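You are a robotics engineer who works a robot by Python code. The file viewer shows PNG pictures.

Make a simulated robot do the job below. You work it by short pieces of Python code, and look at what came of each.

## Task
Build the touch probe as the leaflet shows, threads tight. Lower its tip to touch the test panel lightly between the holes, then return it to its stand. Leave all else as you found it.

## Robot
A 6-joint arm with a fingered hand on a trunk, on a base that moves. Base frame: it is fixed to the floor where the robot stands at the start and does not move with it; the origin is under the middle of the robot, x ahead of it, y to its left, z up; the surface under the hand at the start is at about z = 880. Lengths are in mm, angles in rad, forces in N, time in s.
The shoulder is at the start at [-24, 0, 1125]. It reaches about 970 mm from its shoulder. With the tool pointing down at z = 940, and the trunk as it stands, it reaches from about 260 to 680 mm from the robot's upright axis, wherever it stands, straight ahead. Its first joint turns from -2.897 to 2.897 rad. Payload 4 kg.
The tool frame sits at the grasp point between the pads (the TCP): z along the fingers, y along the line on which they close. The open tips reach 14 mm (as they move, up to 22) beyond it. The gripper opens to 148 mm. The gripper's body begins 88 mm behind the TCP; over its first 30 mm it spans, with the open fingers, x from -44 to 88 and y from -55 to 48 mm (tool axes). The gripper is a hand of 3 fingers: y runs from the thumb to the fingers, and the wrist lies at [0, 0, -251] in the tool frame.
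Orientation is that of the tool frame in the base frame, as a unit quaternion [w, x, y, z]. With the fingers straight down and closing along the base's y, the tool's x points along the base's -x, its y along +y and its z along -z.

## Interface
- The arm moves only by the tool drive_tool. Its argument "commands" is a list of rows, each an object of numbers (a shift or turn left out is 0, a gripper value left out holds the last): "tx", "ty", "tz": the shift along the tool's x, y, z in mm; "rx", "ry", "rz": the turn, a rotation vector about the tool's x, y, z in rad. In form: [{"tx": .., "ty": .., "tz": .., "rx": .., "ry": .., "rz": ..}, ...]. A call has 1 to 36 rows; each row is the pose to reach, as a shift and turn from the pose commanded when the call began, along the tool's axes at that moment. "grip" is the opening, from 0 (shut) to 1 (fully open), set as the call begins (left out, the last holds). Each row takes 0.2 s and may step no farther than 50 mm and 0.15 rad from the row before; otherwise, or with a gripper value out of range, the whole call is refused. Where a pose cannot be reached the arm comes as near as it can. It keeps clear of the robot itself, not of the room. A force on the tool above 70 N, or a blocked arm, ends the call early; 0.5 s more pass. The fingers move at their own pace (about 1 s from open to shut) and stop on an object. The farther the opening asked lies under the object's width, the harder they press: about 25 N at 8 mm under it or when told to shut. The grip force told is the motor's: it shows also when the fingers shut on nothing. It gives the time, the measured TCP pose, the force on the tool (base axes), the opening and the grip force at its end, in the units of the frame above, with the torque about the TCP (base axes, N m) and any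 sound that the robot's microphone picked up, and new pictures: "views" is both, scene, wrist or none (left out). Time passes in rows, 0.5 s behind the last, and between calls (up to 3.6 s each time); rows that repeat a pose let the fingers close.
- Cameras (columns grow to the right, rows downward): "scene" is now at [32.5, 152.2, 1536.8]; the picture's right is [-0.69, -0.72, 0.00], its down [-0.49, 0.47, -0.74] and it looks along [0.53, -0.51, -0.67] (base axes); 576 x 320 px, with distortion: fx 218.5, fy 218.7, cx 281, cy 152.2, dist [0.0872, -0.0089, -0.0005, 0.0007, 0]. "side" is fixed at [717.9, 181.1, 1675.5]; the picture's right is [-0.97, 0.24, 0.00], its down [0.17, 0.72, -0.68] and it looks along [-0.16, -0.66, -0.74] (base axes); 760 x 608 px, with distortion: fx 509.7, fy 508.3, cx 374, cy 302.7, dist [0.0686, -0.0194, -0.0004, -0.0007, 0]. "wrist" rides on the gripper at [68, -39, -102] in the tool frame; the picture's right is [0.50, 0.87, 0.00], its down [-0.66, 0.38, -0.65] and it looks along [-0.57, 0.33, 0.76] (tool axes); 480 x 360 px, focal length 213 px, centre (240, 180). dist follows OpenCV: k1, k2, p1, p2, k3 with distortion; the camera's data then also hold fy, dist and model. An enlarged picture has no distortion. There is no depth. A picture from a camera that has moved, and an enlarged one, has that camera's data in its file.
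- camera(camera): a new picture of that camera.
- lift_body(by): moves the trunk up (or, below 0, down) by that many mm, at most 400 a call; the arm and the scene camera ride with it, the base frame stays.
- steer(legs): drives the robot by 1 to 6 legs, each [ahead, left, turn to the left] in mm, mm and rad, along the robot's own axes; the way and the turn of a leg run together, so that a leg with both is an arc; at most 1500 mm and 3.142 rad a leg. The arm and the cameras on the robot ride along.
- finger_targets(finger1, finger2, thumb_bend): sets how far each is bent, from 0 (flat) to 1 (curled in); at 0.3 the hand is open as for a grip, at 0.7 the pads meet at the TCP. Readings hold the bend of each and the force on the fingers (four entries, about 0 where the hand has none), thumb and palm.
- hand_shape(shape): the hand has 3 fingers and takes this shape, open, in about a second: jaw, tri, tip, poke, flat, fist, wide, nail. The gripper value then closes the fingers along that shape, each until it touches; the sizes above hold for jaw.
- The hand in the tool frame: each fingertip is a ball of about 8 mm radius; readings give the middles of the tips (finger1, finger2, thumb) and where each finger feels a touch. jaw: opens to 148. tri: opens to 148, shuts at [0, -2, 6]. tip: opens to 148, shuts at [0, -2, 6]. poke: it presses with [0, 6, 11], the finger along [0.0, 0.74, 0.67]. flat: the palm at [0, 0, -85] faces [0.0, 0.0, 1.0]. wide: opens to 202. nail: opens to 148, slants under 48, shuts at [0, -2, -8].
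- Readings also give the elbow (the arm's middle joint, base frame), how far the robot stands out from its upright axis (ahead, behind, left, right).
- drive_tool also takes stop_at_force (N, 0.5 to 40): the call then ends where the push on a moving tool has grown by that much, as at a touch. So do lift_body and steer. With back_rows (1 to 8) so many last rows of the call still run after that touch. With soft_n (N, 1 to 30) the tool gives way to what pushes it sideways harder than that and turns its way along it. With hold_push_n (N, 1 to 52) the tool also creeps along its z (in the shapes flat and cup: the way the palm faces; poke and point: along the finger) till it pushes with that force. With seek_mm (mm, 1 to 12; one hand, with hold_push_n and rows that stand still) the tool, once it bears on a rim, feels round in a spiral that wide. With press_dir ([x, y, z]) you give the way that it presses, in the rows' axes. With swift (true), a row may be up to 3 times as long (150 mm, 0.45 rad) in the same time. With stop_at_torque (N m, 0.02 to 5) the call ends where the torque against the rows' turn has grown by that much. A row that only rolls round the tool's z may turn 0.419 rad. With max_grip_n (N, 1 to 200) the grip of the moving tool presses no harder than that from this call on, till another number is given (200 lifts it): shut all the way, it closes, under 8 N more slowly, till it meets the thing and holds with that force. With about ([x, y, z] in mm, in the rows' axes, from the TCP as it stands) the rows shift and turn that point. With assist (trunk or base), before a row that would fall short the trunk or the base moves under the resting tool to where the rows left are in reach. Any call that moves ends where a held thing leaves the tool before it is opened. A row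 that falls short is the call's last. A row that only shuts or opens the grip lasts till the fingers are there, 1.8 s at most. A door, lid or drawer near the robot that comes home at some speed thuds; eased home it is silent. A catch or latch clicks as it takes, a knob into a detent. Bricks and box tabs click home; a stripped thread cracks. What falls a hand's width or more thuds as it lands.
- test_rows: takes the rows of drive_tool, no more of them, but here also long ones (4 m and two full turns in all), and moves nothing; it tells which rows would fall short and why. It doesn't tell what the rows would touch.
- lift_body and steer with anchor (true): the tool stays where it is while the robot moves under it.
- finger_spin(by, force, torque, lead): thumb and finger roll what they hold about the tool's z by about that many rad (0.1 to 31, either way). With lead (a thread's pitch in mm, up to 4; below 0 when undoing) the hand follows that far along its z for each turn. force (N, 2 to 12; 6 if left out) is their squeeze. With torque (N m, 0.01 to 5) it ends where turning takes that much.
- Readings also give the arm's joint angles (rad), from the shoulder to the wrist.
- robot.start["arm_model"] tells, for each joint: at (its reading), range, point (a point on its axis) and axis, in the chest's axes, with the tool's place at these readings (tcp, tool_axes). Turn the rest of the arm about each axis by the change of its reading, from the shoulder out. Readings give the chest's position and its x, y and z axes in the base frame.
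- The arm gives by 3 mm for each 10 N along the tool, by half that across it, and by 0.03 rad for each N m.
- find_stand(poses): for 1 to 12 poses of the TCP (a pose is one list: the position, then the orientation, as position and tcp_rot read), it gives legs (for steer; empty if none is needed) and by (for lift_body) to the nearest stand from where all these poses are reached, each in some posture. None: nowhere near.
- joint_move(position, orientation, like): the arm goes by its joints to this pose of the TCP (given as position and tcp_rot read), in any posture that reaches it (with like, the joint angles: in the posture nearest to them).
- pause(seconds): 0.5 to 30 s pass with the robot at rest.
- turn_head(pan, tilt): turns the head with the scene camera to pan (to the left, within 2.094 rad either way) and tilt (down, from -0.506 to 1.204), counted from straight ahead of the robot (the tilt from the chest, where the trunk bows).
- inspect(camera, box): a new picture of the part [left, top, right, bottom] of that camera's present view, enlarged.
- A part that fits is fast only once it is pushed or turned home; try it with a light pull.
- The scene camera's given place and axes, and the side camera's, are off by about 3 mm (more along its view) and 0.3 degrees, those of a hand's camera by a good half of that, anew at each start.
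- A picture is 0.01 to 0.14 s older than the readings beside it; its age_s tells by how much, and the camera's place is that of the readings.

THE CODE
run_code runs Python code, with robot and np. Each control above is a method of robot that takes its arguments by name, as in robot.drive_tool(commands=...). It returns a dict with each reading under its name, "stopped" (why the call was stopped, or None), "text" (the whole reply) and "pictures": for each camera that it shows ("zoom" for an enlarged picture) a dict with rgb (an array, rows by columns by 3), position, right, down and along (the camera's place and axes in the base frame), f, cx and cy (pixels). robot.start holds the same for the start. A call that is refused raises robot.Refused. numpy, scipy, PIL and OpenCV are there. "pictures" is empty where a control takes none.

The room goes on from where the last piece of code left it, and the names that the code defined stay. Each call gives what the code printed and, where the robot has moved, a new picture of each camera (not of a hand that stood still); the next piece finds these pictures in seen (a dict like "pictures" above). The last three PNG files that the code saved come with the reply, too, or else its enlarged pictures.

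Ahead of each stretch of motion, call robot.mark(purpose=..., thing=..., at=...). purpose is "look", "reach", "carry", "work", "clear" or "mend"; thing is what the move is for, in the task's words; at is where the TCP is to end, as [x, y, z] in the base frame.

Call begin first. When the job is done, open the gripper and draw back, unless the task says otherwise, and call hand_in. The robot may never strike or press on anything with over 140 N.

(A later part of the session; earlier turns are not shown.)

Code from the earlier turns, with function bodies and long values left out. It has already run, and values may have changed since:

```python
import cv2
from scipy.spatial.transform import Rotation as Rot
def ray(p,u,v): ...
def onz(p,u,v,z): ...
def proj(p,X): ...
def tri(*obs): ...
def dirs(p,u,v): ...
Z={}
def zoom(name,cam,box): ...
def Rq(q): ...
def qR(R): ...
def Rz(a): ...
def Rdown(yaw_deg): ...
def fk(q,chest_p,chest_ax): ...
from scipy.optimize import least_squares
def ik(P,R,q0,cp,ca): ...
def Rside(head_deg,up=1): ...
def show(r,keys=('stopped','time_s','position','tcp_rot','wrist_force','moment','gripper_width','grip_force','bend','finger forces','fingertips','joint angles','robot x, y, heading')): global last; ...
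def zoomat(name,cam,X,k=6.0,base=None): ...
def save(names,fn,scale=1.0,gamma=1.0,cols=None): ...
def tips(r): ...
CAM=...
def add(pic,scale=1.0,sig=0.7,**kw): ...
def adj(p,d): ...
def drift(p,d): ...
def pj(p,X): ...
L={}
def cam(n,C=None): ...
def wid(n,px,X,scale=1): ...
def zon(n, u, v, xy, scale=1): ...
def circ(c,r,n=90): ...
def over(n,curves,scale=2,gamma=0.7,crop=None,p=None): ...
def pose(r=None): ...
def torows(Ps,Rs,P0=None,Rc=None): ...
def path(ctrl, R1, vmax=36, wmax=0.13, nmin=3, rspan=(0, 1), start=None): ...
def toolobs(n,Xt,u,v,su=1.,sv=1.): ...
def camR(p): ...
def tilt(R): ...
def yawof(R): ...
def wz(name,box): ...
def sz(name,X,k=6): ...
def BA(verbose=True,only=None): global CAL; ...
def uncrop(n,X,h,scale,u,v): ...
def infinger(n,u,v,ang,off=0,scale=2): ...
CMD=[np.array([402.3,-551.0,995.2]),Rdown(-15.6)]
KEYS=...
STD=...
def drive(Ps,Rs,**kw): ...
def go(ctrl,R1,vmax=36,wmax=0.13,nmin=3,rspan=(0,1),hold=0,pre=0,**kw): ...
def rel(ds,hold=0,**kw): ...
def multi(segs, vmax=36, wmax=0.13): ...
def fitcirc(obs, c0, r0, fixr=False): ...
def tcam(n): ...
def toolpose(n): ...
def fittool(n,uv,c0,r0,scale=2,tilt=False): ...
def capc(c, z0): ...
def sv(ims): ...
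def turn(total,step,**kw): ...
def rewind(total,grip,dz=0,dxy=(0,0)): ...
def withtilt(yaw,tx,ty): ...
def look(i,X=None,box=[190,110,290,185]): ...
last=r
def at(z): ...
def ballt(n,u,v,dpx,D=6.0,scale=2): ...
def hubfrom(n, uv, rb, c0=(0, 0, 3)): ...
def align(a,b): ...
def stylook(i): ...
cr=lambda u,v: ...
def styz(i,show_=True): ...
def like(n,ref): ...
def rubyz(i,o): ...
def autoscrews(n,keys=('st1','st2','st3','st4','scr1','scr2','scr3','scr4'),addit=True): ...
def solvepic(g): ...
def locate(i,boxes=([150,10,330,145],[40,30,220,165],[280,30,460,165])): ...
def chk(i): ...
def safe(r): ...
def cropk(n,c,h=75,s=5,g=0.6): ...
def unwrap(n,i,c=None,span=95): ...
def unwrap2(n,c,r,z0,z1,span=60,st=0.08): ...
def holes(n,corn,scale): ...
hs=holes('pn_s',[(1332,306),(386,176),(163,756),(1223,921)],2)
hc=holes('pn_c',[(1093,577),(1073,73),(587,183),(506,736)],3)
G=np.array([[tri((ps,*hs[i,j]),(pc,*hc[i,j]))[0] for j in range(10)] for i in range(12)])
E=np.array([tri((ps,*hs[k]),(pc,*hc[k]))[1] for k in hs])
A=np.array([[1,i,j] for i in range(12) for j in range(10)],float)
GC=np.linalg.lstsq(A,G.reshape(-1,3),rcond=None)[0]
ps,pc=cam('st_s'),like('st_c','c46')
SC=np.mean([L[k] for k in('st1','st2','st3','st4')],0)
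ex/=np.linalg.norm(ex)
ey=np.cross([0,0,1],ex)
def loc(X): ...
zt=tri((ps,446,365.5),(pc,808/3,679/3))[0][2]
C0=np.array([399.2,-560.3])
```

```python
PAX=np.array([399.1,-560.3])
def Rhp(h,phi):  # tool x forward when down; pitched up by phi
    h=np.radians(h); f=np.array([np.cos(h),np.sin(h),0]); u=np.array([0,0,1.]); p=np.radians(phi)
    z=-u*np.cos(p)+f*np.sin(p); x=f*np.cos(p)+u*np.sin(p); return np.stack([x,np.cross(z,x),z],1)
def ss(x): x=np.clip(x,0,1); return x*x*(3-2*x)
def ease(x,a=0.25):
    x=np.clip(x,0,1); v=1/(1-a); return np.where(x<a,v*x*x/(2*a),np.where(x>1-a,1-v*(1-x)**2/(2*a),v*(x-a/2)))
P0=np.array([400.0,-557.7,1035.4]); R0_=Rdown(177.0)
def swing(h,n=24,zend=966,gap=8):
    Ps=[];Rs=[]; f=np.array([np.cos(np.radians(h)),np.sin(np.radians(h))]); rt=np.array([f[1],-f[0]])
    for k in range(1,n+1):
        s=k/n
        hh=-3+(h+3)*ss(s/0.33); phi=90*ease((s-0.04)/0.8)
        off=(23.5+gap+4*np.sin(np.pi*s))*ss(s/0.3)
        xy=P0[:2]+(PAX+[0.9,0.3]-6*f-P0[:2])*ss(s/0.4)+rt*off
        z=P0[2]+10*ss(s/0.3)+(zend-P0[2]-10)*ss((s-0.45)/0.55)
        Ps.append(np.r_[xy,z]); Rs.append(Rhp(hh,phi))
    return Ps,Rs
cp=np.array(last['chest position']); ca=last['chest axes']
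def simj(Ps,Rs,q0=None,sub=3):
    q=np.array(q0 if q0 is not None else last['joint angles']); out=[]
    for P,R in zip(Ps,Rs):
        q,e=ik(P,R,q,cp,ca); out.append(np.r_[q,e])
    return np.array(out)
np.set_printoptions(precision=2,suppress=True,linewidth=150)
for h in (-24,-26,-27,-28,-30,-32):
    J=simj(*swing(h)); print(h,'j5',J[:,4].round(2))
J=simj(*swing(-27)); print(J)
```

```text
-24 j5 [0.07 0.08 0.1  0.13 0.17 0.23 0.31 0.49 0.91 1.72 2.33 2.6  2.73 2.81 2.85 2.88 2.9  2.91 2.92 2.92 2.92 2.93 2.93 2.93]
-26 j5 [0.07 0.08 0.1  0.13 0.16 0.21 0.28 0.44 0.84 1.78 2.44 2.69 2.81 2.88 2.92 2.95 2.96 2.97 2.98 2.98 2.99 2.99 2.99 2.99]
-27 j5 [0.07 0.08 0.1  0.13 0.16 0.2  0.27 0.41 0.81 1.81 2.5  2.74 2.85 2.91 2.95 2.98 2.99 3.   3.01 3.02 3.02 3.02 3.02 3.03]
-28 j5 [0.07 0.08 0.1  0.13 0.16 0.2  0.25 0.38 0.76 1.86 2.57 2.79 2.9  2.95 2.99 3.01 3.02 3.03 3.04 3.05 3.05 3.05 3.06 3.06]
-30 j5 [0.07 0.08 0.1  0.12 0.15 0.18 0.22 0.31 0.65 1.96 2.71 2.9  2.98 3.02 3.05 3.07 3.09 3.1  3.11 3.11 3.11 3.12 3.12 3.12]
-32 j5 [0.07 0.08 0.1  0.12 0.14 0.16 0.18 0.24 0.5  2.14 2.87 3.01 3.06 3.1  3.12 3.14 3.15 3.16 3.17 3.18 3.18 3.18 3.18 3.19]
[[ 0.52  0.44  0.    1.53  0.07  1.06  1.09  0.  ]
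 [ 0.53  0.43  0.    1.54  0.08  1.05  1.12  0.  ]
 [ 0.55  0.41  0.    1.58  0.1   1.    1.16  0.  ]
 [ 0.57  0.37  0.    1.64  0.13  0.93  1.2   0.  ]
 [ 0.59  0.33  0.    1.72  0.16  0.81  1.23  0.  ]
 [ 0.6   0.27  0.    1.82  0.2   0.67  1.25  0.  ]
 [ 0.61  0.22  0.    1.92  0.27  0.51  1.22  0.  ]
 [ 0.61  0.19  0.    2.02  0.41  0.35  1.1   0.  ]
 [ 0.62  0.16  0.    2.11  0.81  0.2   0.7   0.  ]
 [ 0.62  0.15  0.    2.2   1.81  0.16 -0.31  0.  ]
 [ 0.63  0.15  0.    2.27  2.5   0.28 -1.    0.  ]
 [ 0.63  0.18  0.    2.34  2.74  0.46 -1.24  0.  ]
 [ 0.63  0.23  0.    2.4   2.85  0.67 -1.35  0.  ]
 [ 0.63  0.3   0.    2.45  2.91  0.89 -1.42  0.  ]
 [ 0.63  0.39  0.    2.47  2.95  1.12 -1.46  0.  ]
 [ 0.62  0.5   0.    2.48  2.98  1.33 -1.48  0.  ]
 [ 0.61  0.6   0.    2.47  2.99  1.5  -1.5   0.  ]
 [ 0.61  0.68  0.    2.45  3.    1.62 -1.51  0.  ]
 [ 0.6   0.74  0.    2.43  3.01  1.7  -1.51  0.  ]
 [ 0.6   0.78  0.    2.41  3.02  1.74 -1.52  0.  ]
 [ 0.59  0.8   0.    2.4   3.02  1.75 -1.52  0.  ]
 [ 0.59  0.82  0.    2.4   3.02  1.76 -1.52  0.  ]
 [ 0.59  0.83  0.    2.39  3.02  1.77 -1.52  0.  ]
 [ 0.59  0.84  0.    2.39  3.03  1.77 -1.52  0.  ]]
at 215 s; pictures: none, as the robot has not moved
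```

```python
q_now=np.array(last['joint angles']); Pm,Rm,_=fk(q_now,cp,ca); print('model err',Pm-P0,Rot.from_matrix(Rm@R0_.T).as_rotvec())
dP=P0-Pm
def inplane(P,phi,j5,j7,q0):
    def f(x):
        q=np.array([x[0],x[1],0,x[2],j5,x[3],j7]); p,r,_=fk(q,cp,ca); z=r[:,2]; fw=np.array([np.cos(-0.54),np.sin(-0.54),0])
        return np.r_[p+dP-P,300*(np.arctan2(z@fw,-z[2])-np.radians(phi))]
    s=least_squares(f,np.array(q0)[[0,1,3,5]]); x=s.x; q=np.array([x[0],x[1],0,x[2],j5,x[3],j7]); return q,fk(q,cp,ca)[1]
HD=-31.5
Ps,_=swing(HD,n=24); qf,e=ik(Ps[-1]-dP,Rside(HD,1),[0.6,0.84,0,2.39,0,-1.77,1.62],cp,ca); print(qf,e)
Rs=[];q=q_now;Q=[]
for k,P in enumerate(Ps,1):
    s=k/24; q,R=inplane(P,90*ease((s-0.04)/0.8),q_now[4]*(1-ss(s/0.3))+qf[4]*ss((s-0.5)/0.4),q_now[6]+(qf[6]-q_now[6])*ss(s/0.5),q); Rs.append(R); Q.append(q)
Rs[-1]=Rside(HD,1)
for P,R,q in zip(Ps,Rs,Q):
    print(P,q,'ruby',R.T@(np.r_[PAX,1069.6]-P),'captop',R.T@(np.r_[PAX,991]-P))
print([round(np.linalg.norm(Rot.from_matrix(a.T@b).as_rotvec()),3) for a,b in zip([R0_]+Rs,Rs)])
rows=torows(Ps,Rs,P0,R0_); print(robot.test_rows(commands=rows)['text'])
```

```text
model err [ 1.04 -0.47 -0.74] [ 0.   -0.    2.65]
[ 0.52  0.84  0.    2.4   0.03 -1.77  1.64] 1.1368683772161603e-13
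[ 398.97 -559.11 1035.93] [0.52 0.44 0.   1.53 0.08 1.06 1.08] ruby [  0.3    1.02 -33.68] captop [ 0.1   1.4  44.92]
[ 396.22 -562.84 1037.29] [0.52 0.43 0.   1.54 0.07 1.04 1.11] ruby [  2.91  -2.47 -32.32] captop [ 2.22 -3.28 46.27]
[ 392.32 -568.1  1039.16] [0.53 0.41 0.   1.58 0.05 1.   1.16] ruby [  6.71  -7.52 -30.52] captop [  3.92 -10.48  47.97]
[ 387.87 -574.04 1041.23] [0.53 0.37 0.   1.64 0.04 0.91 1.22] ruby [ 10.8  -13.63 -28.58] captop [  4.06 -19.2   49.52]
[ 383.51 -579.74 1043.17] [0.54 0.32 0.   1.72 0.02 0.8  1.28] ruby [ 14.46 -20.04 -26.62] captop [  1.72 -28.06  50.52]
[ 379.89 -584.23 1044.66] [0.55 0.27 0.   1.83 0.01 0.65 1.36] ruby [ 17.26 -25.69 -24.61] captop [ -3.43 -35.33  50.6 ]
[ 377.73 -586.51 1045.38] [0.55 0.22 0.   1.93 0.   0.48 1.43] ruby [ 18.85 -29.35 -22.66] captop [-10.35 -39.07  49.66]
[ 376.99 -586.74 1045.4 ] [0.55 0.18 0.   2.03 0.   0.31 1.49] ruby [ 19.69 -30.91 -20.74] captop [-17.76 -39.26  47.85]
[ 376.55 -586.88 1045.4 ] [0.55 0.16 0.   2.12 0.   0.14 1.55] ruby [ 20.22 -32.33 -18.61] captop [-24.88 -38.59  45.45]
[ 376.41 -587.02 1045.4 ] [ 0.55  0.14  0.    2.21  0.   -0.04  1.6 ] ruby [ 20.62 -33.5  -16.34] captop [-31.43 -37.42  42.42]
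[ 376.35 -587.1  1045.35] [ 0.55  0.15  0.    2.28  0.   -0.23  1.63] ruby [ 21.24 -34.33 -13.94] captop [-36.98 -36.25  38.82]
[ 376.34 -587.13 1043.55] [ 0.55  0.17  0.    2.35  0.   -0.43  1.64] ruby [ 23.68 -34.68 -12.38] captop [-39.94 -35.56  33.77]
[ 376.35 -587.1  1039.52] [ 0.55  0.22  0.    2.41  0.   -0.65  1.64] ruby [ 28.36 -34.72 -11.45] captop [-39.9  -35.23  27.52]
[ 376.41 -587.02 1033.66] [ 0.55  0.29  0.    2.46  0.   -0.88  1.64] ruby [ 34.76 -34.7  -10.36] captop [-37.33 -34.88  20.96]
[ 376.49 -586.87 1026.4 ] [ 0.55  0.39  0.    2.48  0.01 -1.11  1.64] ruby [ 42.58 -34.63  -8.42] captop [-32.48 -34.55  14.88]
[ 376.62 -586.68 1018.14] [ 0.54  0.5   0.    2.49  0.01 -1.33  1.64] ruby [ 51.31 -34.46  -5.32] captop [-25.77 -34.25  10.04]
[ 376.77 -586.43 1009.3 ] [ 0.54  0.6   0.    2.48  0.02 -1.5   1.64] ruby [ 60.37 -34.18  -1.86] captop [-17.72 -33.96   7.04]
[ 376.95 -586.13 1000.3 ] [ 0.54  0.68  0.    2.46  0.02 -1.62  1.64] ruby [ 69.39 -33.8    1.44] captop [ -9.09 -33.62   5.61]
[ 377.15 -585.8   991.55] [ 0.53  0.74  0.    2.44  0.02 -1.7   1.64] ruby [ 78.08 -33.34   4.01] captop [ -0.51 -33.24   5.21]
[ 377.38 -585.43  983.45] [ 0.53  0.78  0.    2.42  0.03 -1.74  1.64] ruby [ 86.12 -32.84   5.21] captop [  7.53 -32.8    5.24]
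[ 377.63 -585.03  976.44] [ 0.53  0.8   0.    2.41  0.03 -1.76  1.64] ruby [ 93.15 -32.34   5.26] captop [ 14.56 -32.33   5.26]
[ 377.88 -584.61  970.92] [ 0.52  0.82  0.    2.4   0.03 -1.77  1.64] ruby [ 98.68 -31.82   5.31] captop [ 20.08 -31.82   5.31]
[ 378.15 -584.17  967.3 ] [ 0.52  0.83  0.    2.4   0.03 -1.77  1.64] ruby [102.3  -31.29   5.35] captop [ 23.7  -31.3    5.35]
[ 378.43 -583.72  966.  ] [ 0.52  0.84  0.    2.4   0.03 -1.77  1.64] ruby [103.6  -30.77   5.39] captop [ 25.   -30.77   5.39]
[np.float64(2.635), np.float64(0.034), np.float64(0.059), np.float64(0.082), np.float64(0.103), np.float64(0.123), np.float64(0.129), np.float64(0.128), np.float64(0.124), np.float64(0.119), np.float64(0.113), np.float64(0.11), np.float64(0.109), np.float64(0.109), np.float64(0.109), np.float64(0.105), np.float64(0.083), np.float64(0.061), np.float64(0.038), np.float64(0.015), np.float64(0.001), np.float64(0.001), np.float64(0.001), np.float64(0.001)]
would fall short: row 10, 11, 12, 13, 14, 15, 16, 17, 18, 19, 20, 21, 22, 23, 24 (row 10: joint 5 at its end (1 is at the shoulder); short by 1.0 mm and 0.052 rad; no clear posture reaches the last pose from here; it does with the base 212.0 mm ahead and -212.0 to the left; with assist the robot looks for a place from which the rows are in reach)
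fingertips at the last pose, as now bent (base frame): [[436.0, -534.0, 984.0], [437.0, -533.0, 948.0], [411.0, -550.0, 966.0]]
at 215 s; pictures: scene, wrist, side
```

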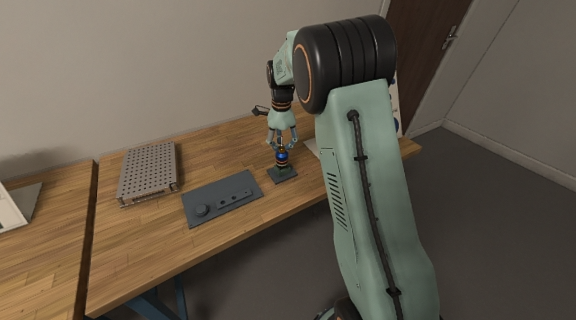

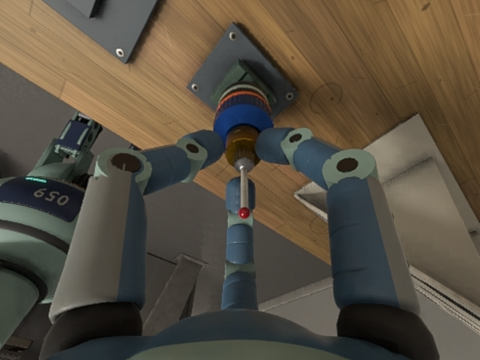

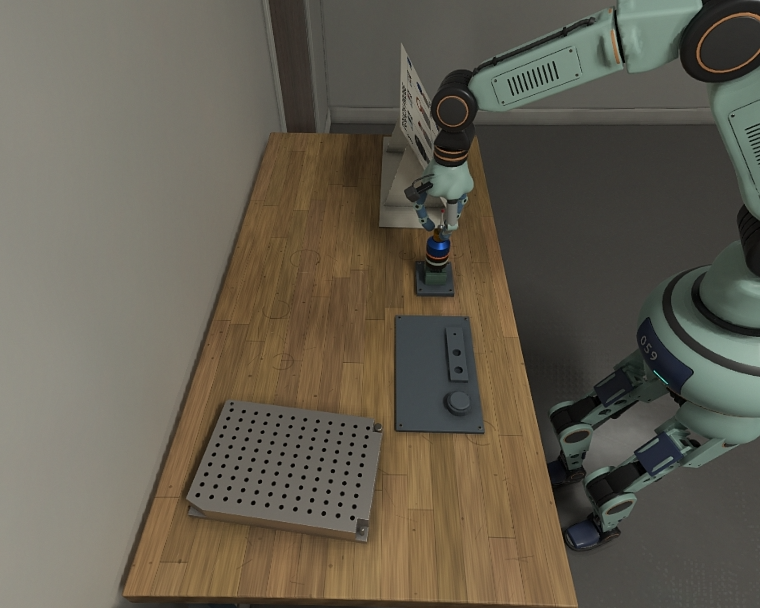

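```python
R0=np.diag([-1.,1,-1]); R0_=Rdown(177.0); print(R0_,pose(last)[1])
print([round(float(np.linalg.norm(Rot.from_matrix(a.T@b).as_rotvec())),3) for a,b in zip([R0_]+Rs,Rs)])
rows=torows(Ps,Rs,P0,R0_); print(robot.test_rows(commands=rows)['text'])
```

```text
[[ 1.   -0.05  0.  ]
 [-0.05 -1.    0.  ]
 [ 0.    0.   -1.  ]] [[ 1.   -0.05  0.  ]
 [-0.05 -1.    0.01]
 [ 0.   -0.01 -1.  ]]
[0.015, 0.034, 0.059, 0.082, 0.103, 0.123, 0.129, 0.128, 0.124, 0.119, 0.113, 0.11, 0.109, 0.109, 0.109, 0.105, 0.083, 0.061, 0.038, 0.015, 0.001, 0.001, 0.001, 0.001]
every row is in reach
fingertips at the last pose, as now bent (base frame): [[378.0, -594.0, 983.0], [377.0, -595.0, 947.0], [393.0, -568.0, 966.0]]
at 215 s; pictures: scene, wrist, side
```

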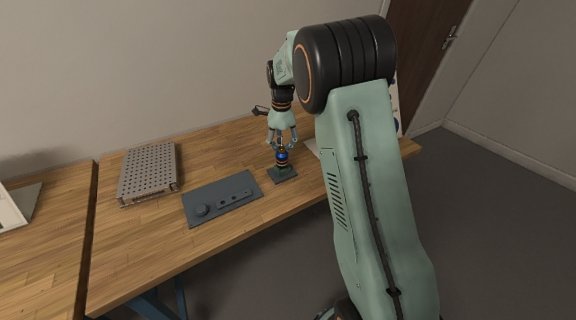

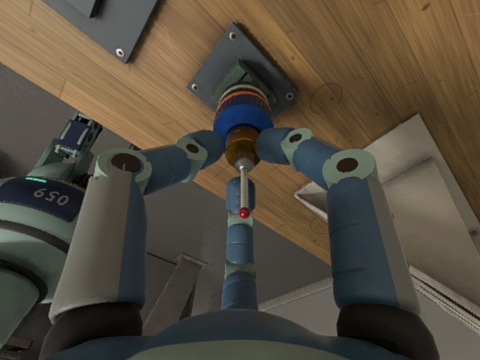

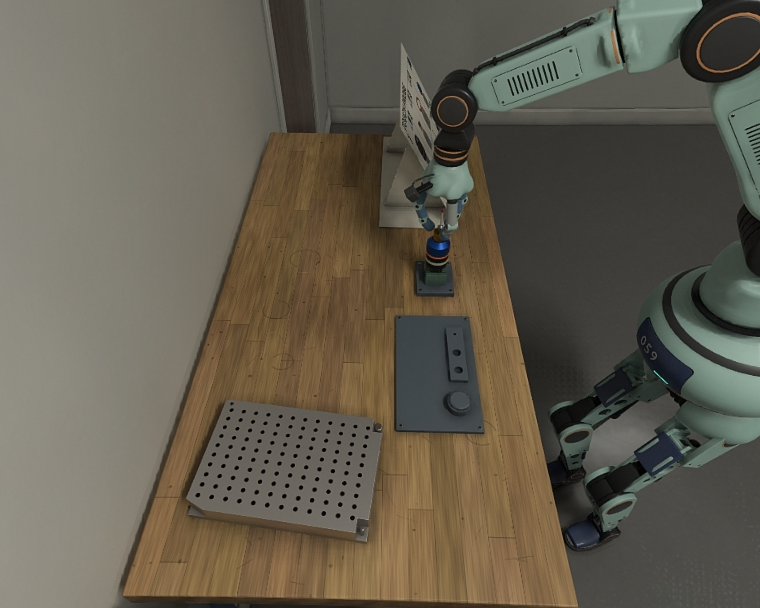

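```python
n=20; f=np.array([np.cos(np.radians(HD)),np.sin(np.radians(HD))]); rt=np.array([f[1],-f[0]])
Ps=[];Rs=[];q=q_now
for k in range(1,n+1):
    s=k/n
    xy=P0[:2]+(PAX+[0.9,0.3]-6*f-P0[:2])*ss(s/0.4)+rt*36*ss(s/0.38)
    z=P0[2]+11*ss(s/0.3)+(1014-P0[2]-11)*ss((s-0.55)/0.45)
    Ps.append(np.r_[xy,z])
qf,e=ik(Ps[-1]-dP,Rside(HD,1),[0.54,0.6,0,2.45,0,-1.6,1.64],cp,ca); print(qf)
for k,P in enumerate(Ps,1):
    s=k/n; q,R=inplane(P,90*ease((s-0.04)/0.96),q_now[4]*(1-ss(s/0.35))+qf[4]*ss((s-0.6)/0.4),q_now[6]+(qf[6]-q_now[6])*ss(s/0.6),q); Rs.append(R)
Rs[-1]=Rside(HD,1)
Rc=Rot.from_rotvec(0.5*Rot.from_matrix(pose(last)[1]@R0_.T).as_rotvec()).as_matrix()@R0_
print([round(float(np.linalg.norm(Rot.from_matrix(a.T@b).as_rotvec())),3) for a,b in zip([Rc]+Rs,Rs)])
CMD[:]=[P0.copy(),Rc]
t=robot.test_rows(commands=torows(Ps,Rs,*CMD))['text']; print(t)
if t.startswith('every'):
    robot.mark(purpose='reach',thing='touch probe',at=[383,-580,964])
    r=robot.finger_targets(finger1=0.628,finger2=0.628,thumb_bend=0.3); show(r,KEYS)
    if r['fingertips'][2][1]<-70:
        r=drive(Ps,Rs); print(r['text'])
```

```text
[ 0.55  0.68  0.    2.46  0.   -1.68  1.64]
[0.013, 0.035, 0.06, 0.084, 0.106, 0.125, 0.13, 0.128, 0.124, 0.119, 0.113, 0.11, 0.109, 0.109, 0.109, 0.102, 0.08, 0.057, 0.034, 0.011]
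every row is in reach
fingertips at the last pose, as now bent (base frame): [[375.0, -598.0, 1032.0], [375.0, -599.0, 996.0], [390.0, -572.0, 1014.0]]
stopped None; time_s 216.5; position [400.2, -557.9, 1035.3]; tcp_rot [-0.005, 1.0, -0.027, 0.002]; wrist_force [-1.3, 0.3, 0.4]; mean force [0.08, 0.09, 0.06]; moment [-0.03, 0.01, 0.01]; gripper_width 61.3; finger forces [0.1, 0.0, 0.1, 0.0, 0.0, 0.0]; fingertips [[19.6, 11.7, 5.6], [-18.6, 11.7, 6.7], [0.2, -63.5, 9.1]]; joint angles [0.517, 0.442, 0.0, 1.527, 0.086, 1.059, 1.068];
at 216 s; pictures: scene, wrist, side
```

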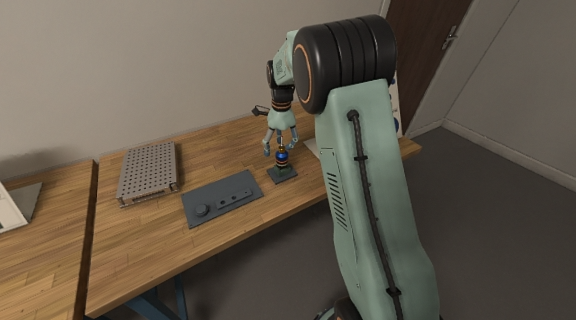

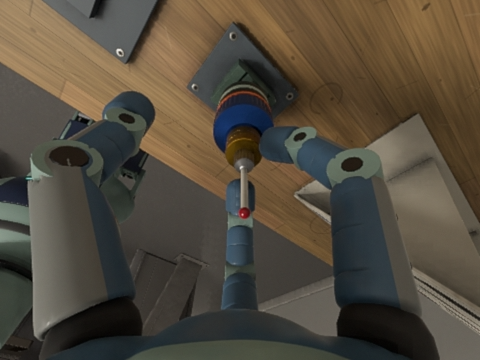

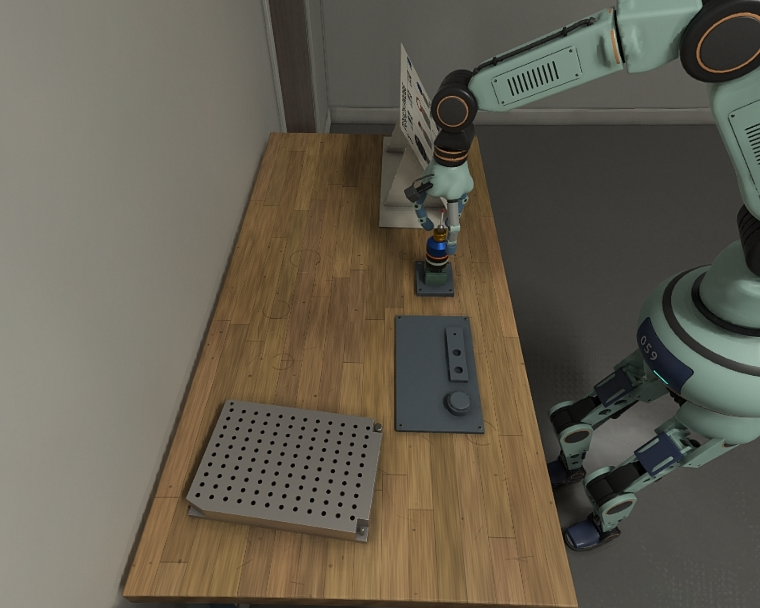

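```python
p=robot.camera(camera='wrist')['pictures']['wrist']; sv([cv2.resize(p['rgb'],None,fx=2,fy=2)])
print(robot.test_rows(commands=[{}])['text'], last['bend'])
```

```text
every row is in reach
fingertips at the last pose, as now bent (base frame): [[419.0, -569.0, 1029.0], [380.0, -568.0, 1029.0], [403.0, -494.0, 1027.0]] [0.62, 0.62, 0.48]
at 216 s; pictures: scene, wrist, side, v103.png
```

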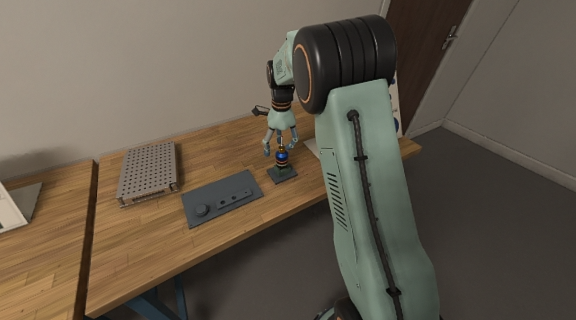

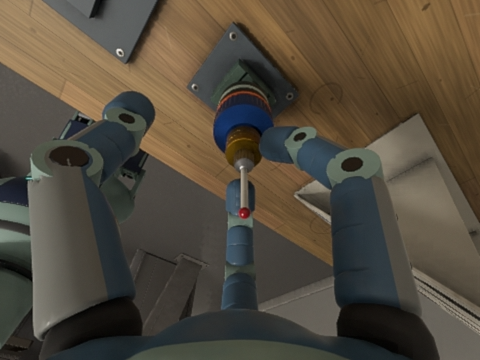

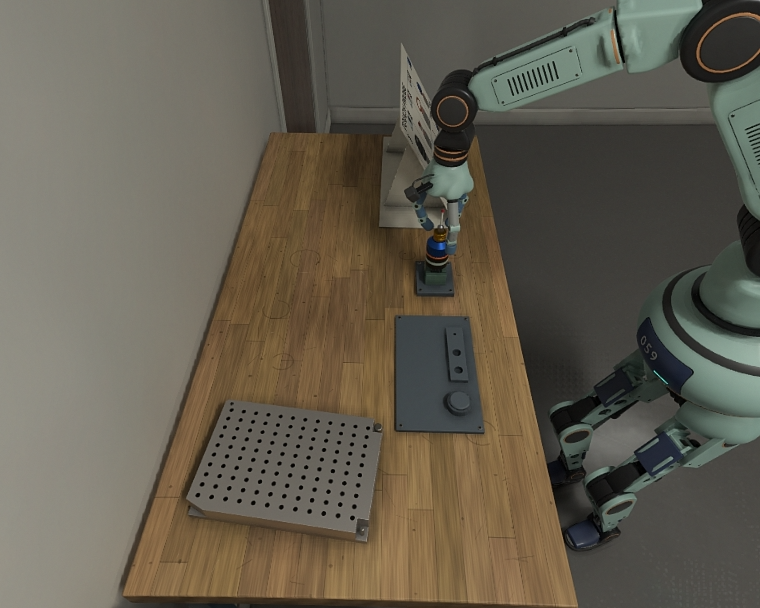

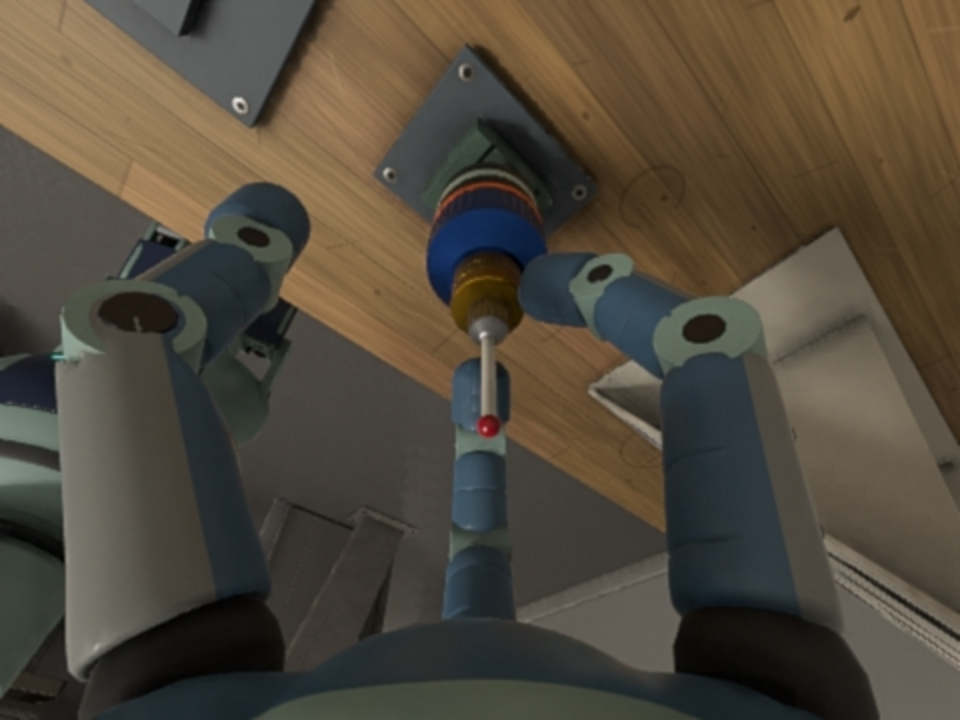

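```python
r=drive(Ps,Rs); print(r['text'])
```

```text
stopped None; time_s 220.8; position [374.5, -586.2, 1014.4]; tcp_rot [0.194, 0.681, -0.196, 0.678]; wrist_force [-0.5, 0.7, 0.0]; moment [0.0, 0.0, 0.0]; gripper_width 85.5; finger forces [0.0, 0.0, 0.0, 0.0, 0.1, 0.1]; fingertips [[19.6, 11.7, 5.6], [-18.6, 11.7, 6.7], [0.5, -88.1, 5.2]]; joint angles [0.539, 0.672, 0.0, 2.464, 0.017, -1.674, 1.642]; 
  read-cmd [-1.57  1.36  0.4 ] tilt [ 847.81 -530.27] yaw 130.3
time_s: 220.8
position: [374.5, -586.2, 1014.4]
tcp_rot: [0.194, 0.681, -0.196, 0.678]
wrist_force: [-0.5, 0.7, 0.0]
moment: [0.0, 0.0, 0.0]
gripper_width: 85.5
grip_force: 0.0
shape: fingers
bend: [0.62, 0.62, 0.3]
finger forces: [0.0, 0.0, 0.0, 0.0, 0.1, 0.1]
fingertips: [[19.6, 11.7, 5.6], [-18.6, 11.7, 6.7], [0.5, -88.1, 5.2]]
joint angles: [0.539, 0.672, 0.0, 2.464, 0.017, -1.674, 1.642]
elbow: [174.4, -431.8, 1359.1]
joints allow a turn about the tool's z of: [1.222, -4.538]
trunk travel left (down, up): [-275.0, 42.0]
robot x, y, heading: [-59.9, -299.6, -0.007]
stands out: [494.0, 278.0, 360.0, 314.0]
chest position: [-113.3, -298.0, 1128.7]
chest axes: [[0.9912, -0.0029, -0.1323], [0.0029, 1.0, 0.0], [0.1322, -0.0004, 0.9912]]
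head pan, tilt: [-0.766, 0.738]
at 221 s; pictures: scene, wrist, side
```

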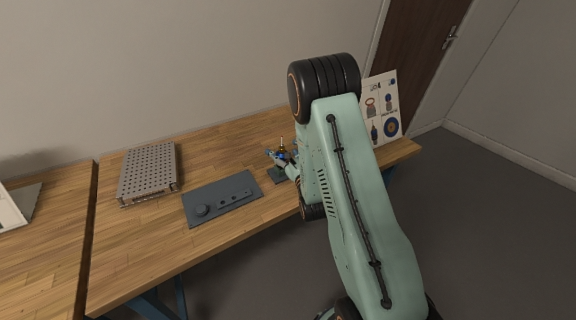

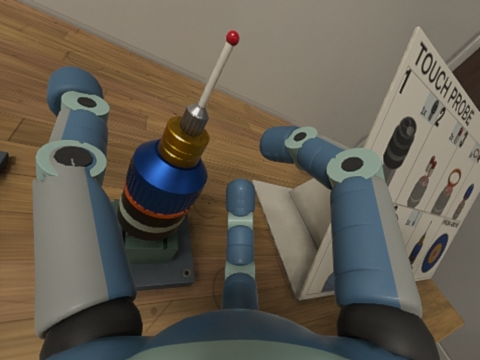

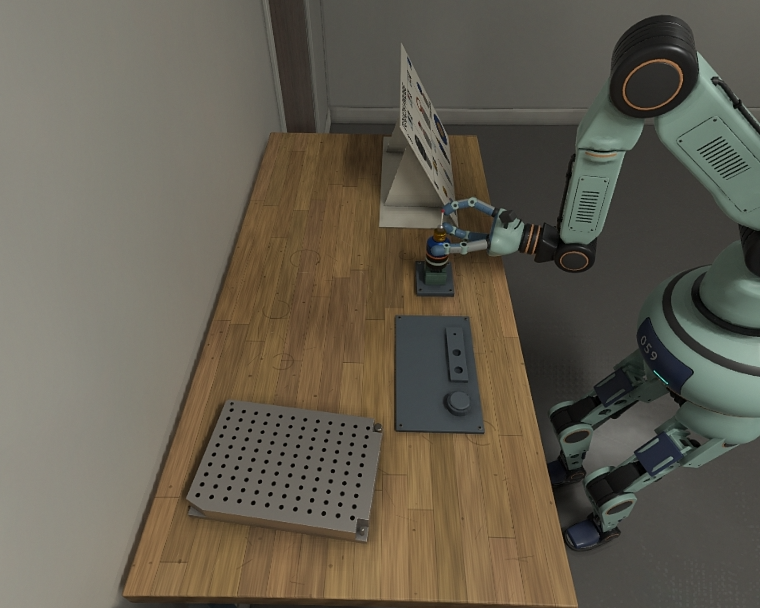

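```python
def rubyfit(n,X=None,rad=60):
    im=Z[n]['rgb'].astype(float); m=((im[...,0]>1.9*im[...,1])&(im[...,0]>1.5*im[...,2])&(im[...,0]>45)).astype(np.uint8)
    if X is not None:
        q=pj(cam(n),X); yy,xx=np.mgrid[:m.shape[0],:m.shape[1]]; m&=(np.hypot(xx-q[0],yy-q[1])<rad)
    if m.sum()<8: return None
    c,rr=cv2.minEnclosingCircle(cv2.findNonZero(m)); return (c[0]+.5,c[1]+.5,rr)
wz('w68a',[195,10,275,70]); wz('w68p',[90,100,290,250]); wz('w68q',[120,220,240,310]); sz('s68',np.r_[PAX,1040])
L['rub']=np.array([399.05,-560.35,1069.6])
o=rubyfit('w68a',L['rub'],90); print(o,pj(cam('w68a'),L['rub'])); add('w68a',1,0.7,rub=o[:2])
print(autoscrews('w68q'), rubyfit('s68',L['rub'],25))
print(solvepic('w68')); P,R=toolpose('w68a'); print(P,R, 'axis in tool',R.T@(np.r_[PAX,P[2]]-P))
sv([over('w68p',[circ(np.r_[PAX,z],rr) for z,rr in ((935.5,23.5),(965,23.5),(990.7,23.5),(1019.2,12.3),(1031.2,6))],2.5,0.6),over('s68',[],1.2,0.6)])
```

```text
(226.5, 169.5, 48.50783157348633) [230.5 140.7]
{'st4': (266.87207077329083, 211.75326920913585)} (381.7887268066406, 232.95774841308594, 9.074742317199707)
0.30580825992264715
[ 374.09 -586.17 1015.09] [[ 0.   -0.53  0.85]
 [-0.   -0.85 -0.53]
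 [ 1.    0.   -0.01]] axis in tool [  0.06 -35.19   7.5 ]
at 221 s; pictures: none, as the robot has not moved
```

```python
sv([over('w68p',[circ(np.r_[PAX,z],rr) for z,rr in ((935.5,23.5),(965,23.5),(990.7,23.5),(1019.2,12.3),(1031.2,6))],2.5,0.6)]); sv([over('s68',[],2,0.6)])
print(pj(cam('s68'),L['rub']))
```

```text
[381.54 232.62]
at 221 s; pictures: v105.png, v106.png
```

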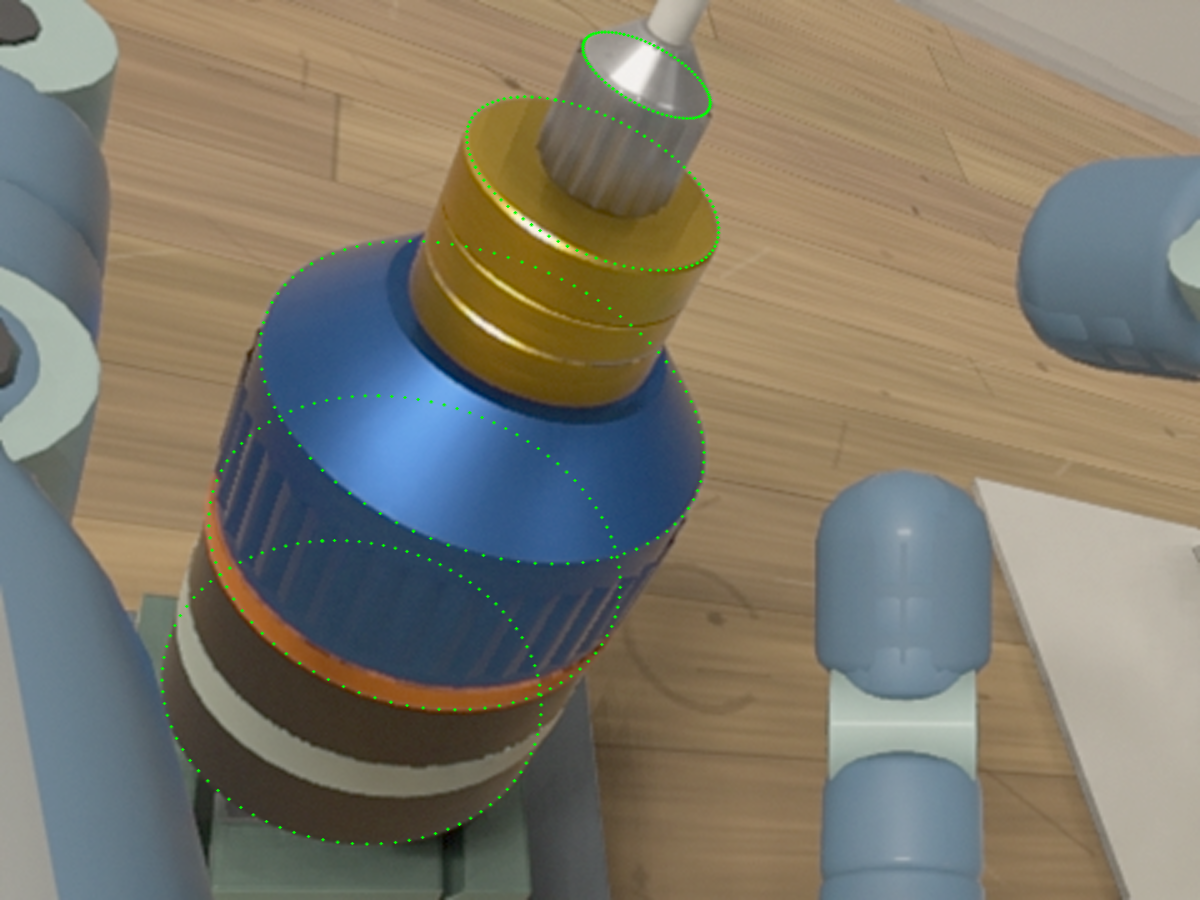

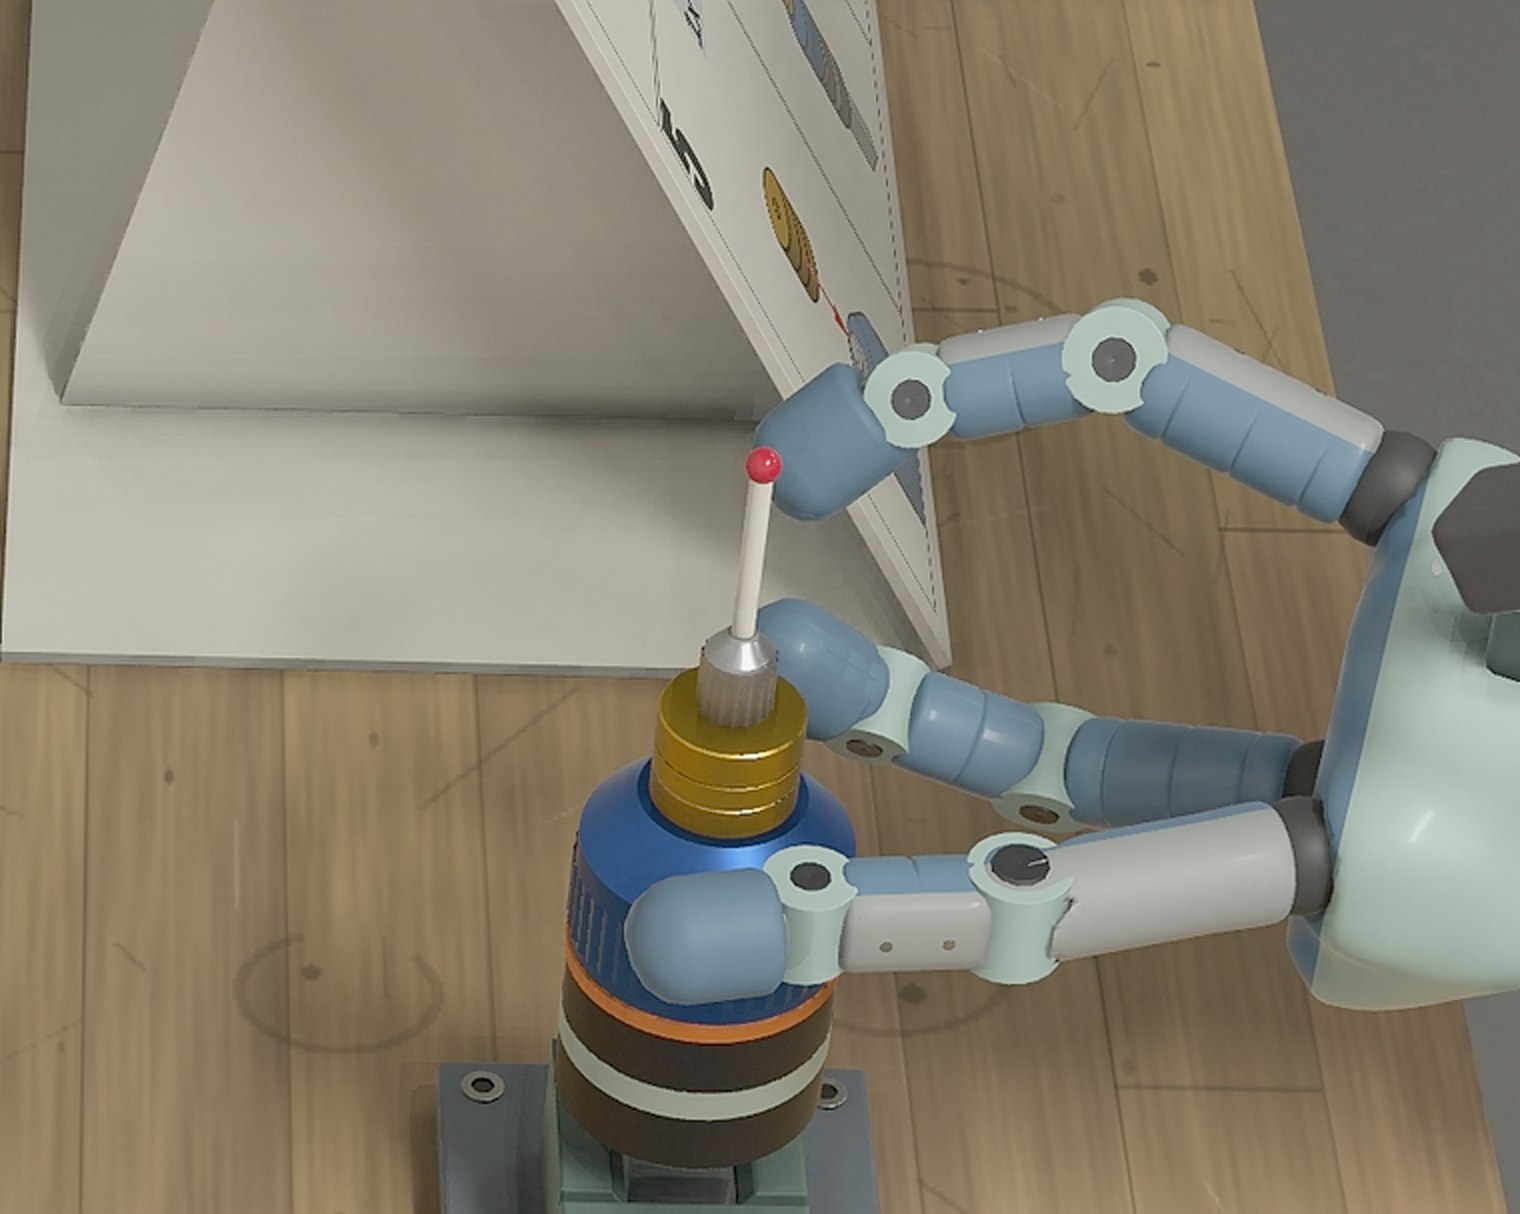

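```python
Pb,Rb=toolpose('w68a')
tgt=np.r_[PAX,963.5]-Rb@np.array([0,-21.9,5.0]); D=tgt-Pb; print('target',tgt,'D',D)
# knuckle of the upper finger, to judge the lower one's clearance
ps=cam('s68'); o,d=ray(ps,1113/2,360/2); nrm=Rb@np.array([0.5,-0.866,0]); t=(10.5-(o-Pb)@nrm)/(d@nrm); K=Rb.T@(o+t*d-Pb); print('knuckle',K,'r',K[0]*0.866+K[1]*0.5)
C=CMD[0].copy()
r=go([C+[0,0,D[2]*0.8],C+np.r_[D[:2]*0.35,D[2]],C+D],CMD[1],vmax=14,nmin=6,hold=1)
wz('w69p',[100,40,300,190]); wz('w69q',[60,150,260,300]); sz('s69',np.r_[PAX,985])
print(autoscrews('w69q'),autoscrews('w69p'))
sv([over('s69',[],1.5,0.6)])
```

```text
target [ 383.25 -576.22  963.54] D [  9.16   9.95 -51.55]
knuckle [ 49.77  16.61 -40.38] r 51.41071207537658
stopped None; time_s 222.3; position [384.0, -577.0, 963.2]; tcp_rot [0.194, 0.682, -0.195, 0.678]; wrist_force [-0.2, -0.2, -0.3]; moment [-0.01, 0.02, 0.01]; gripper_width 85.5; finger forces [0.1, 0.0, 0.0, 0.1, 0.1, 0.0]; fingertips [[19.6, 11.7, 5.6], [-18.6, 11.7, 6.7], [0.5, -88.1, 5.2]]; joint angles [0.487, 0.841, 0.0, 2.389, 0.072, -1.768, 1.648]; 
  read-cmd [-1.24  0.61  0.75] tilt [ 848.73 -528.79] yaw 150.0
{'st1': (127.90654658093376, 58.14133061953397), 'st4': (395.9260116224904, 248.7247552257111)} {'st1': (31.906546580933757, 322.14133061953396)}
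at 222 s; pictures: scene, wrist, side, v107.png
```

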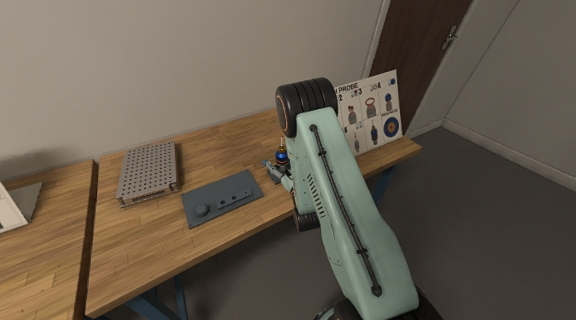

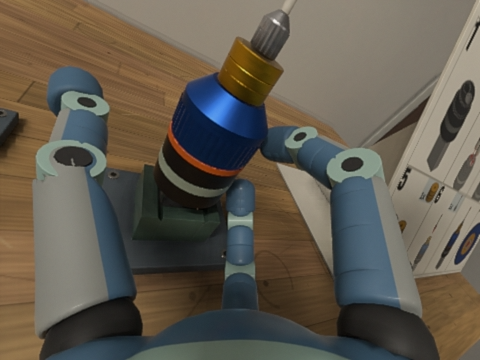

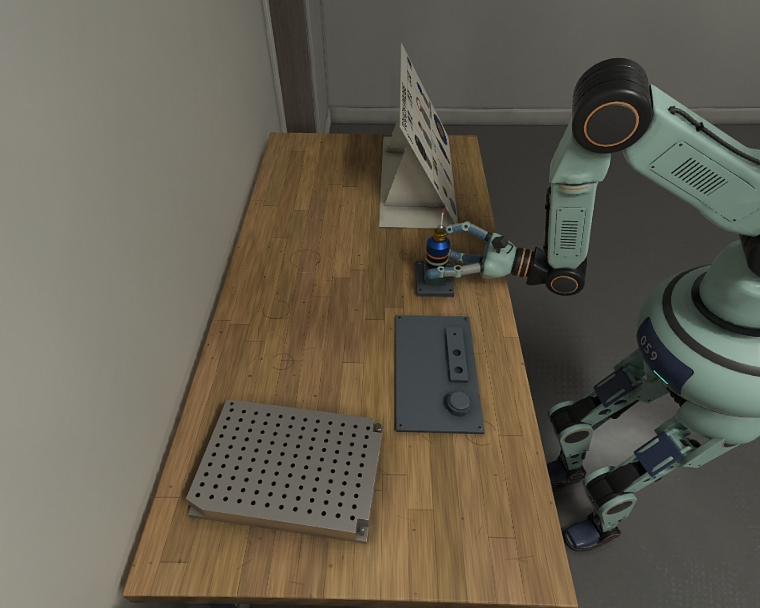

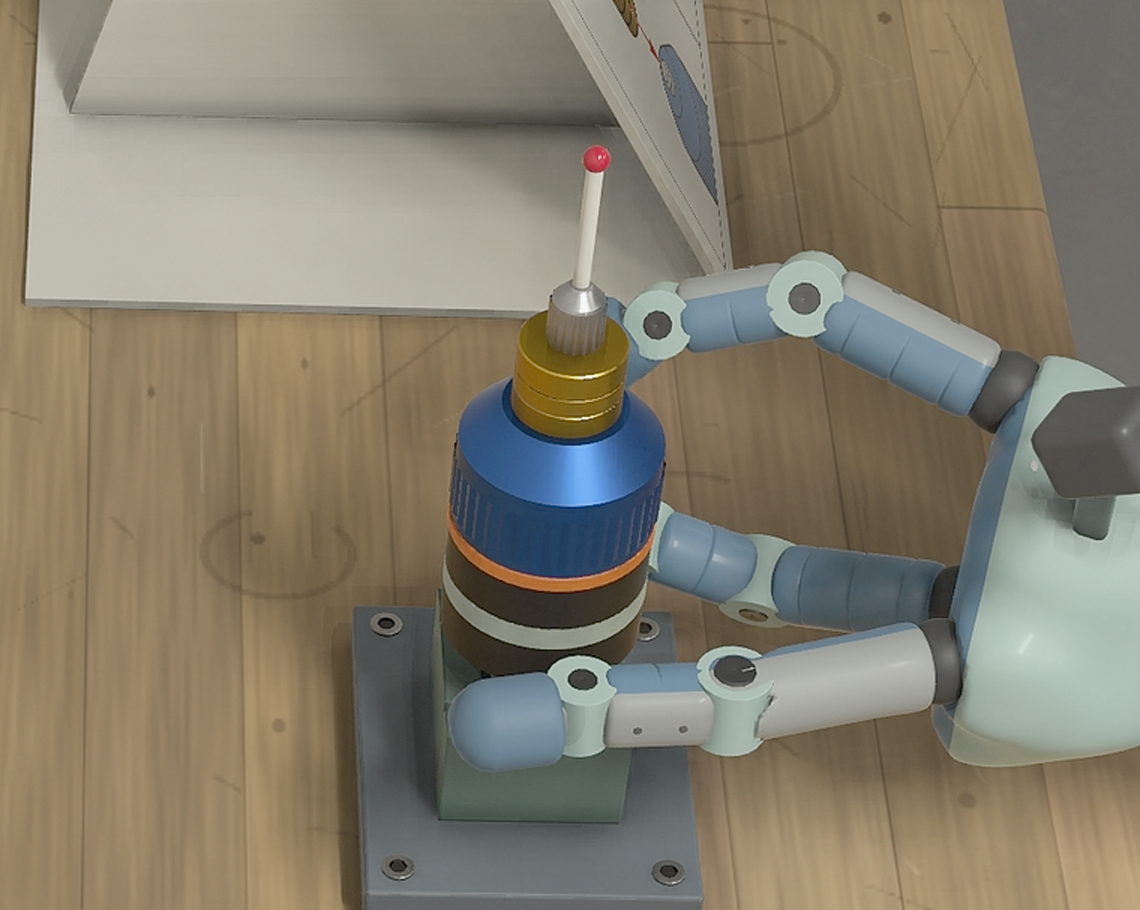

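```python
wz('w69r',[205,0,325,90])
print(solvepic('w69')); P,R=toolpose('w69p'); print(P,'axis in tool',R.T@(np.r_[PAX,P[2]]-P), rubyfit('s69',L['rub'],25),pj(cam('s69'),L['rub']))
RINGS=((935.5,23.5),(965,23.5),(990.7,23.5),(1019.2,12.3),(1031.2,6))
sv([over('w69p',[circ(np.r_[PAX,z],rr) for z,rr in RINGS],2,0.6),over('w69r',[circ(np.r_[PAX,z],rr) for z,rr in RINGS],2,0.6)])
```

```text
0.8160248126494215
[ 383.15 -576.31  963.24] axis in tool [  0.12 -22.02   5.09] (397.7597351074219, 105.91558074951172, 9.446799278259277) [397.5  106.08]
at 222 s; pictures: v108.png
```

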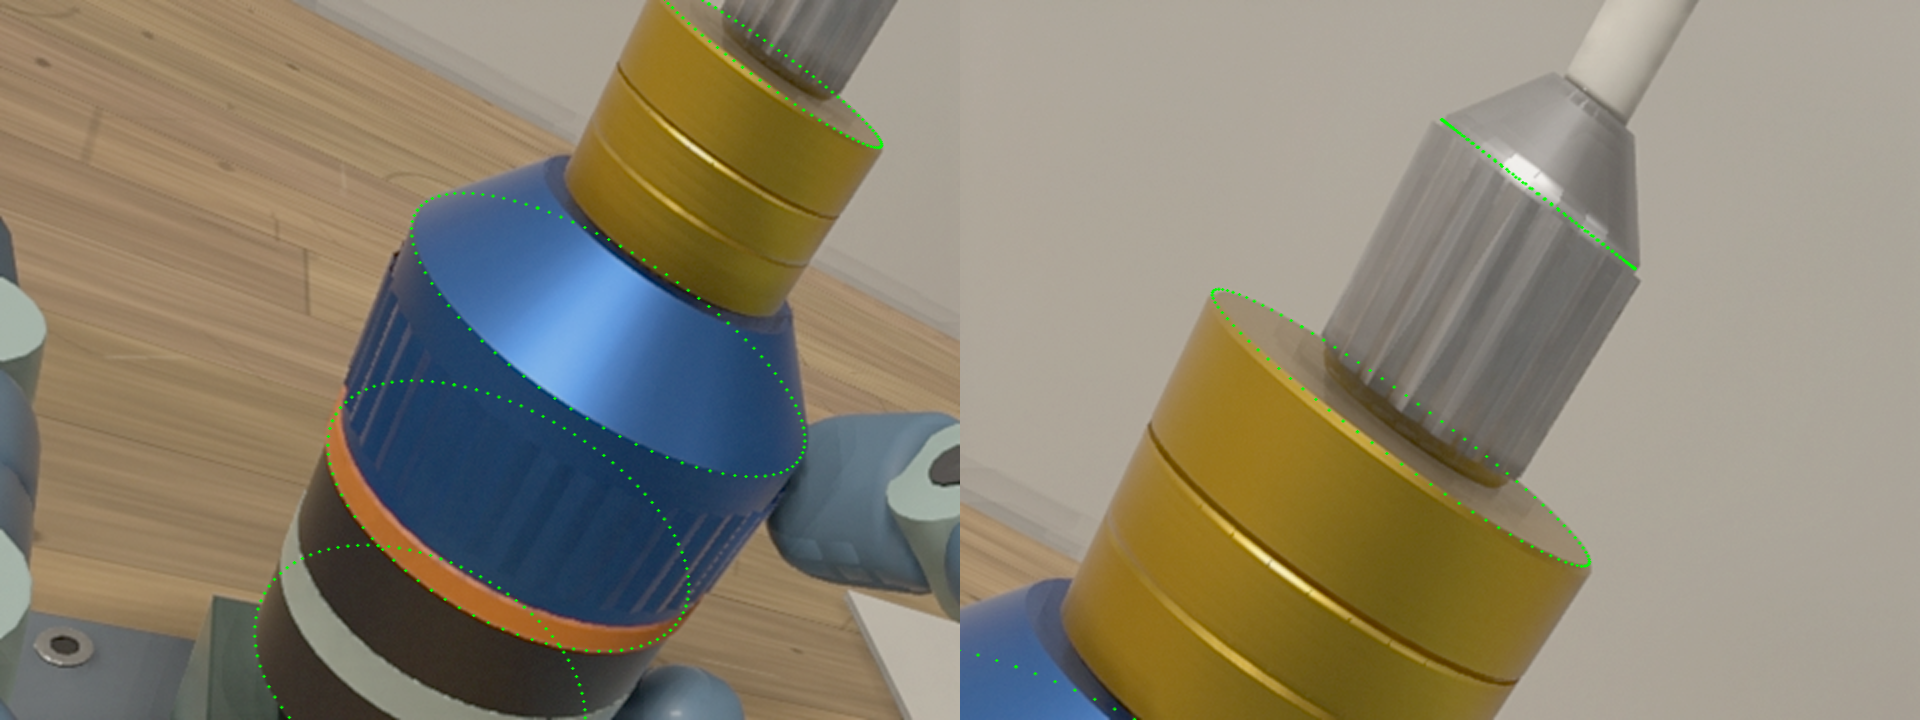

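```python
r=robot.finger_targets(finger1=0.648,finger2=0.648,thumb_bend=0.56); show(r,KEYS); print(r.get('touch'),r['bend'],r['grip_force']); print([ (k,r[k]) for k in r if k not in STD])
wz('w70p',[100,40,300,190]); wz('w70q',[60,150,260,300]); sz('s70',np.r_[PAX,985])
print(rubyfit('s70',L['rub'],45))
sv([over('s70',[],1.3,0.6),over('w70p',[],1.6,0.6)])
```

```text
stopped None; time_s 223.6; position [383.9, -577.1, 963.4]; tcp_rot [0.193, 0.682, -0.195, 0.678]; wrist_force [0.8, 0.1, 0.1]; mean force [-0.08, -0.04, 0.22]; moment [-0.03, 0.0, 0.0]; gripper_width 49.1; finger forces [0.1, 0.1, 0.0, 0.0, 0.9, 0.0]; fingertips [[16.1, 9.6, 6.7], [-17.4, 10.8, 6.4], [0.4, -51.9, 11.6]]; joint angles [0.487, 0.84, 0.0, 2.391, 0.072, -1.766, 1.648]; 
[None, None, [1.8, -45.9, 4.0]] [0.64, 0.64, 0.56] 0.8
[]
(400.5, 97.5, 9.486932754516602)
at 224 s; pictures: scene, wrist, side, v109.png
```

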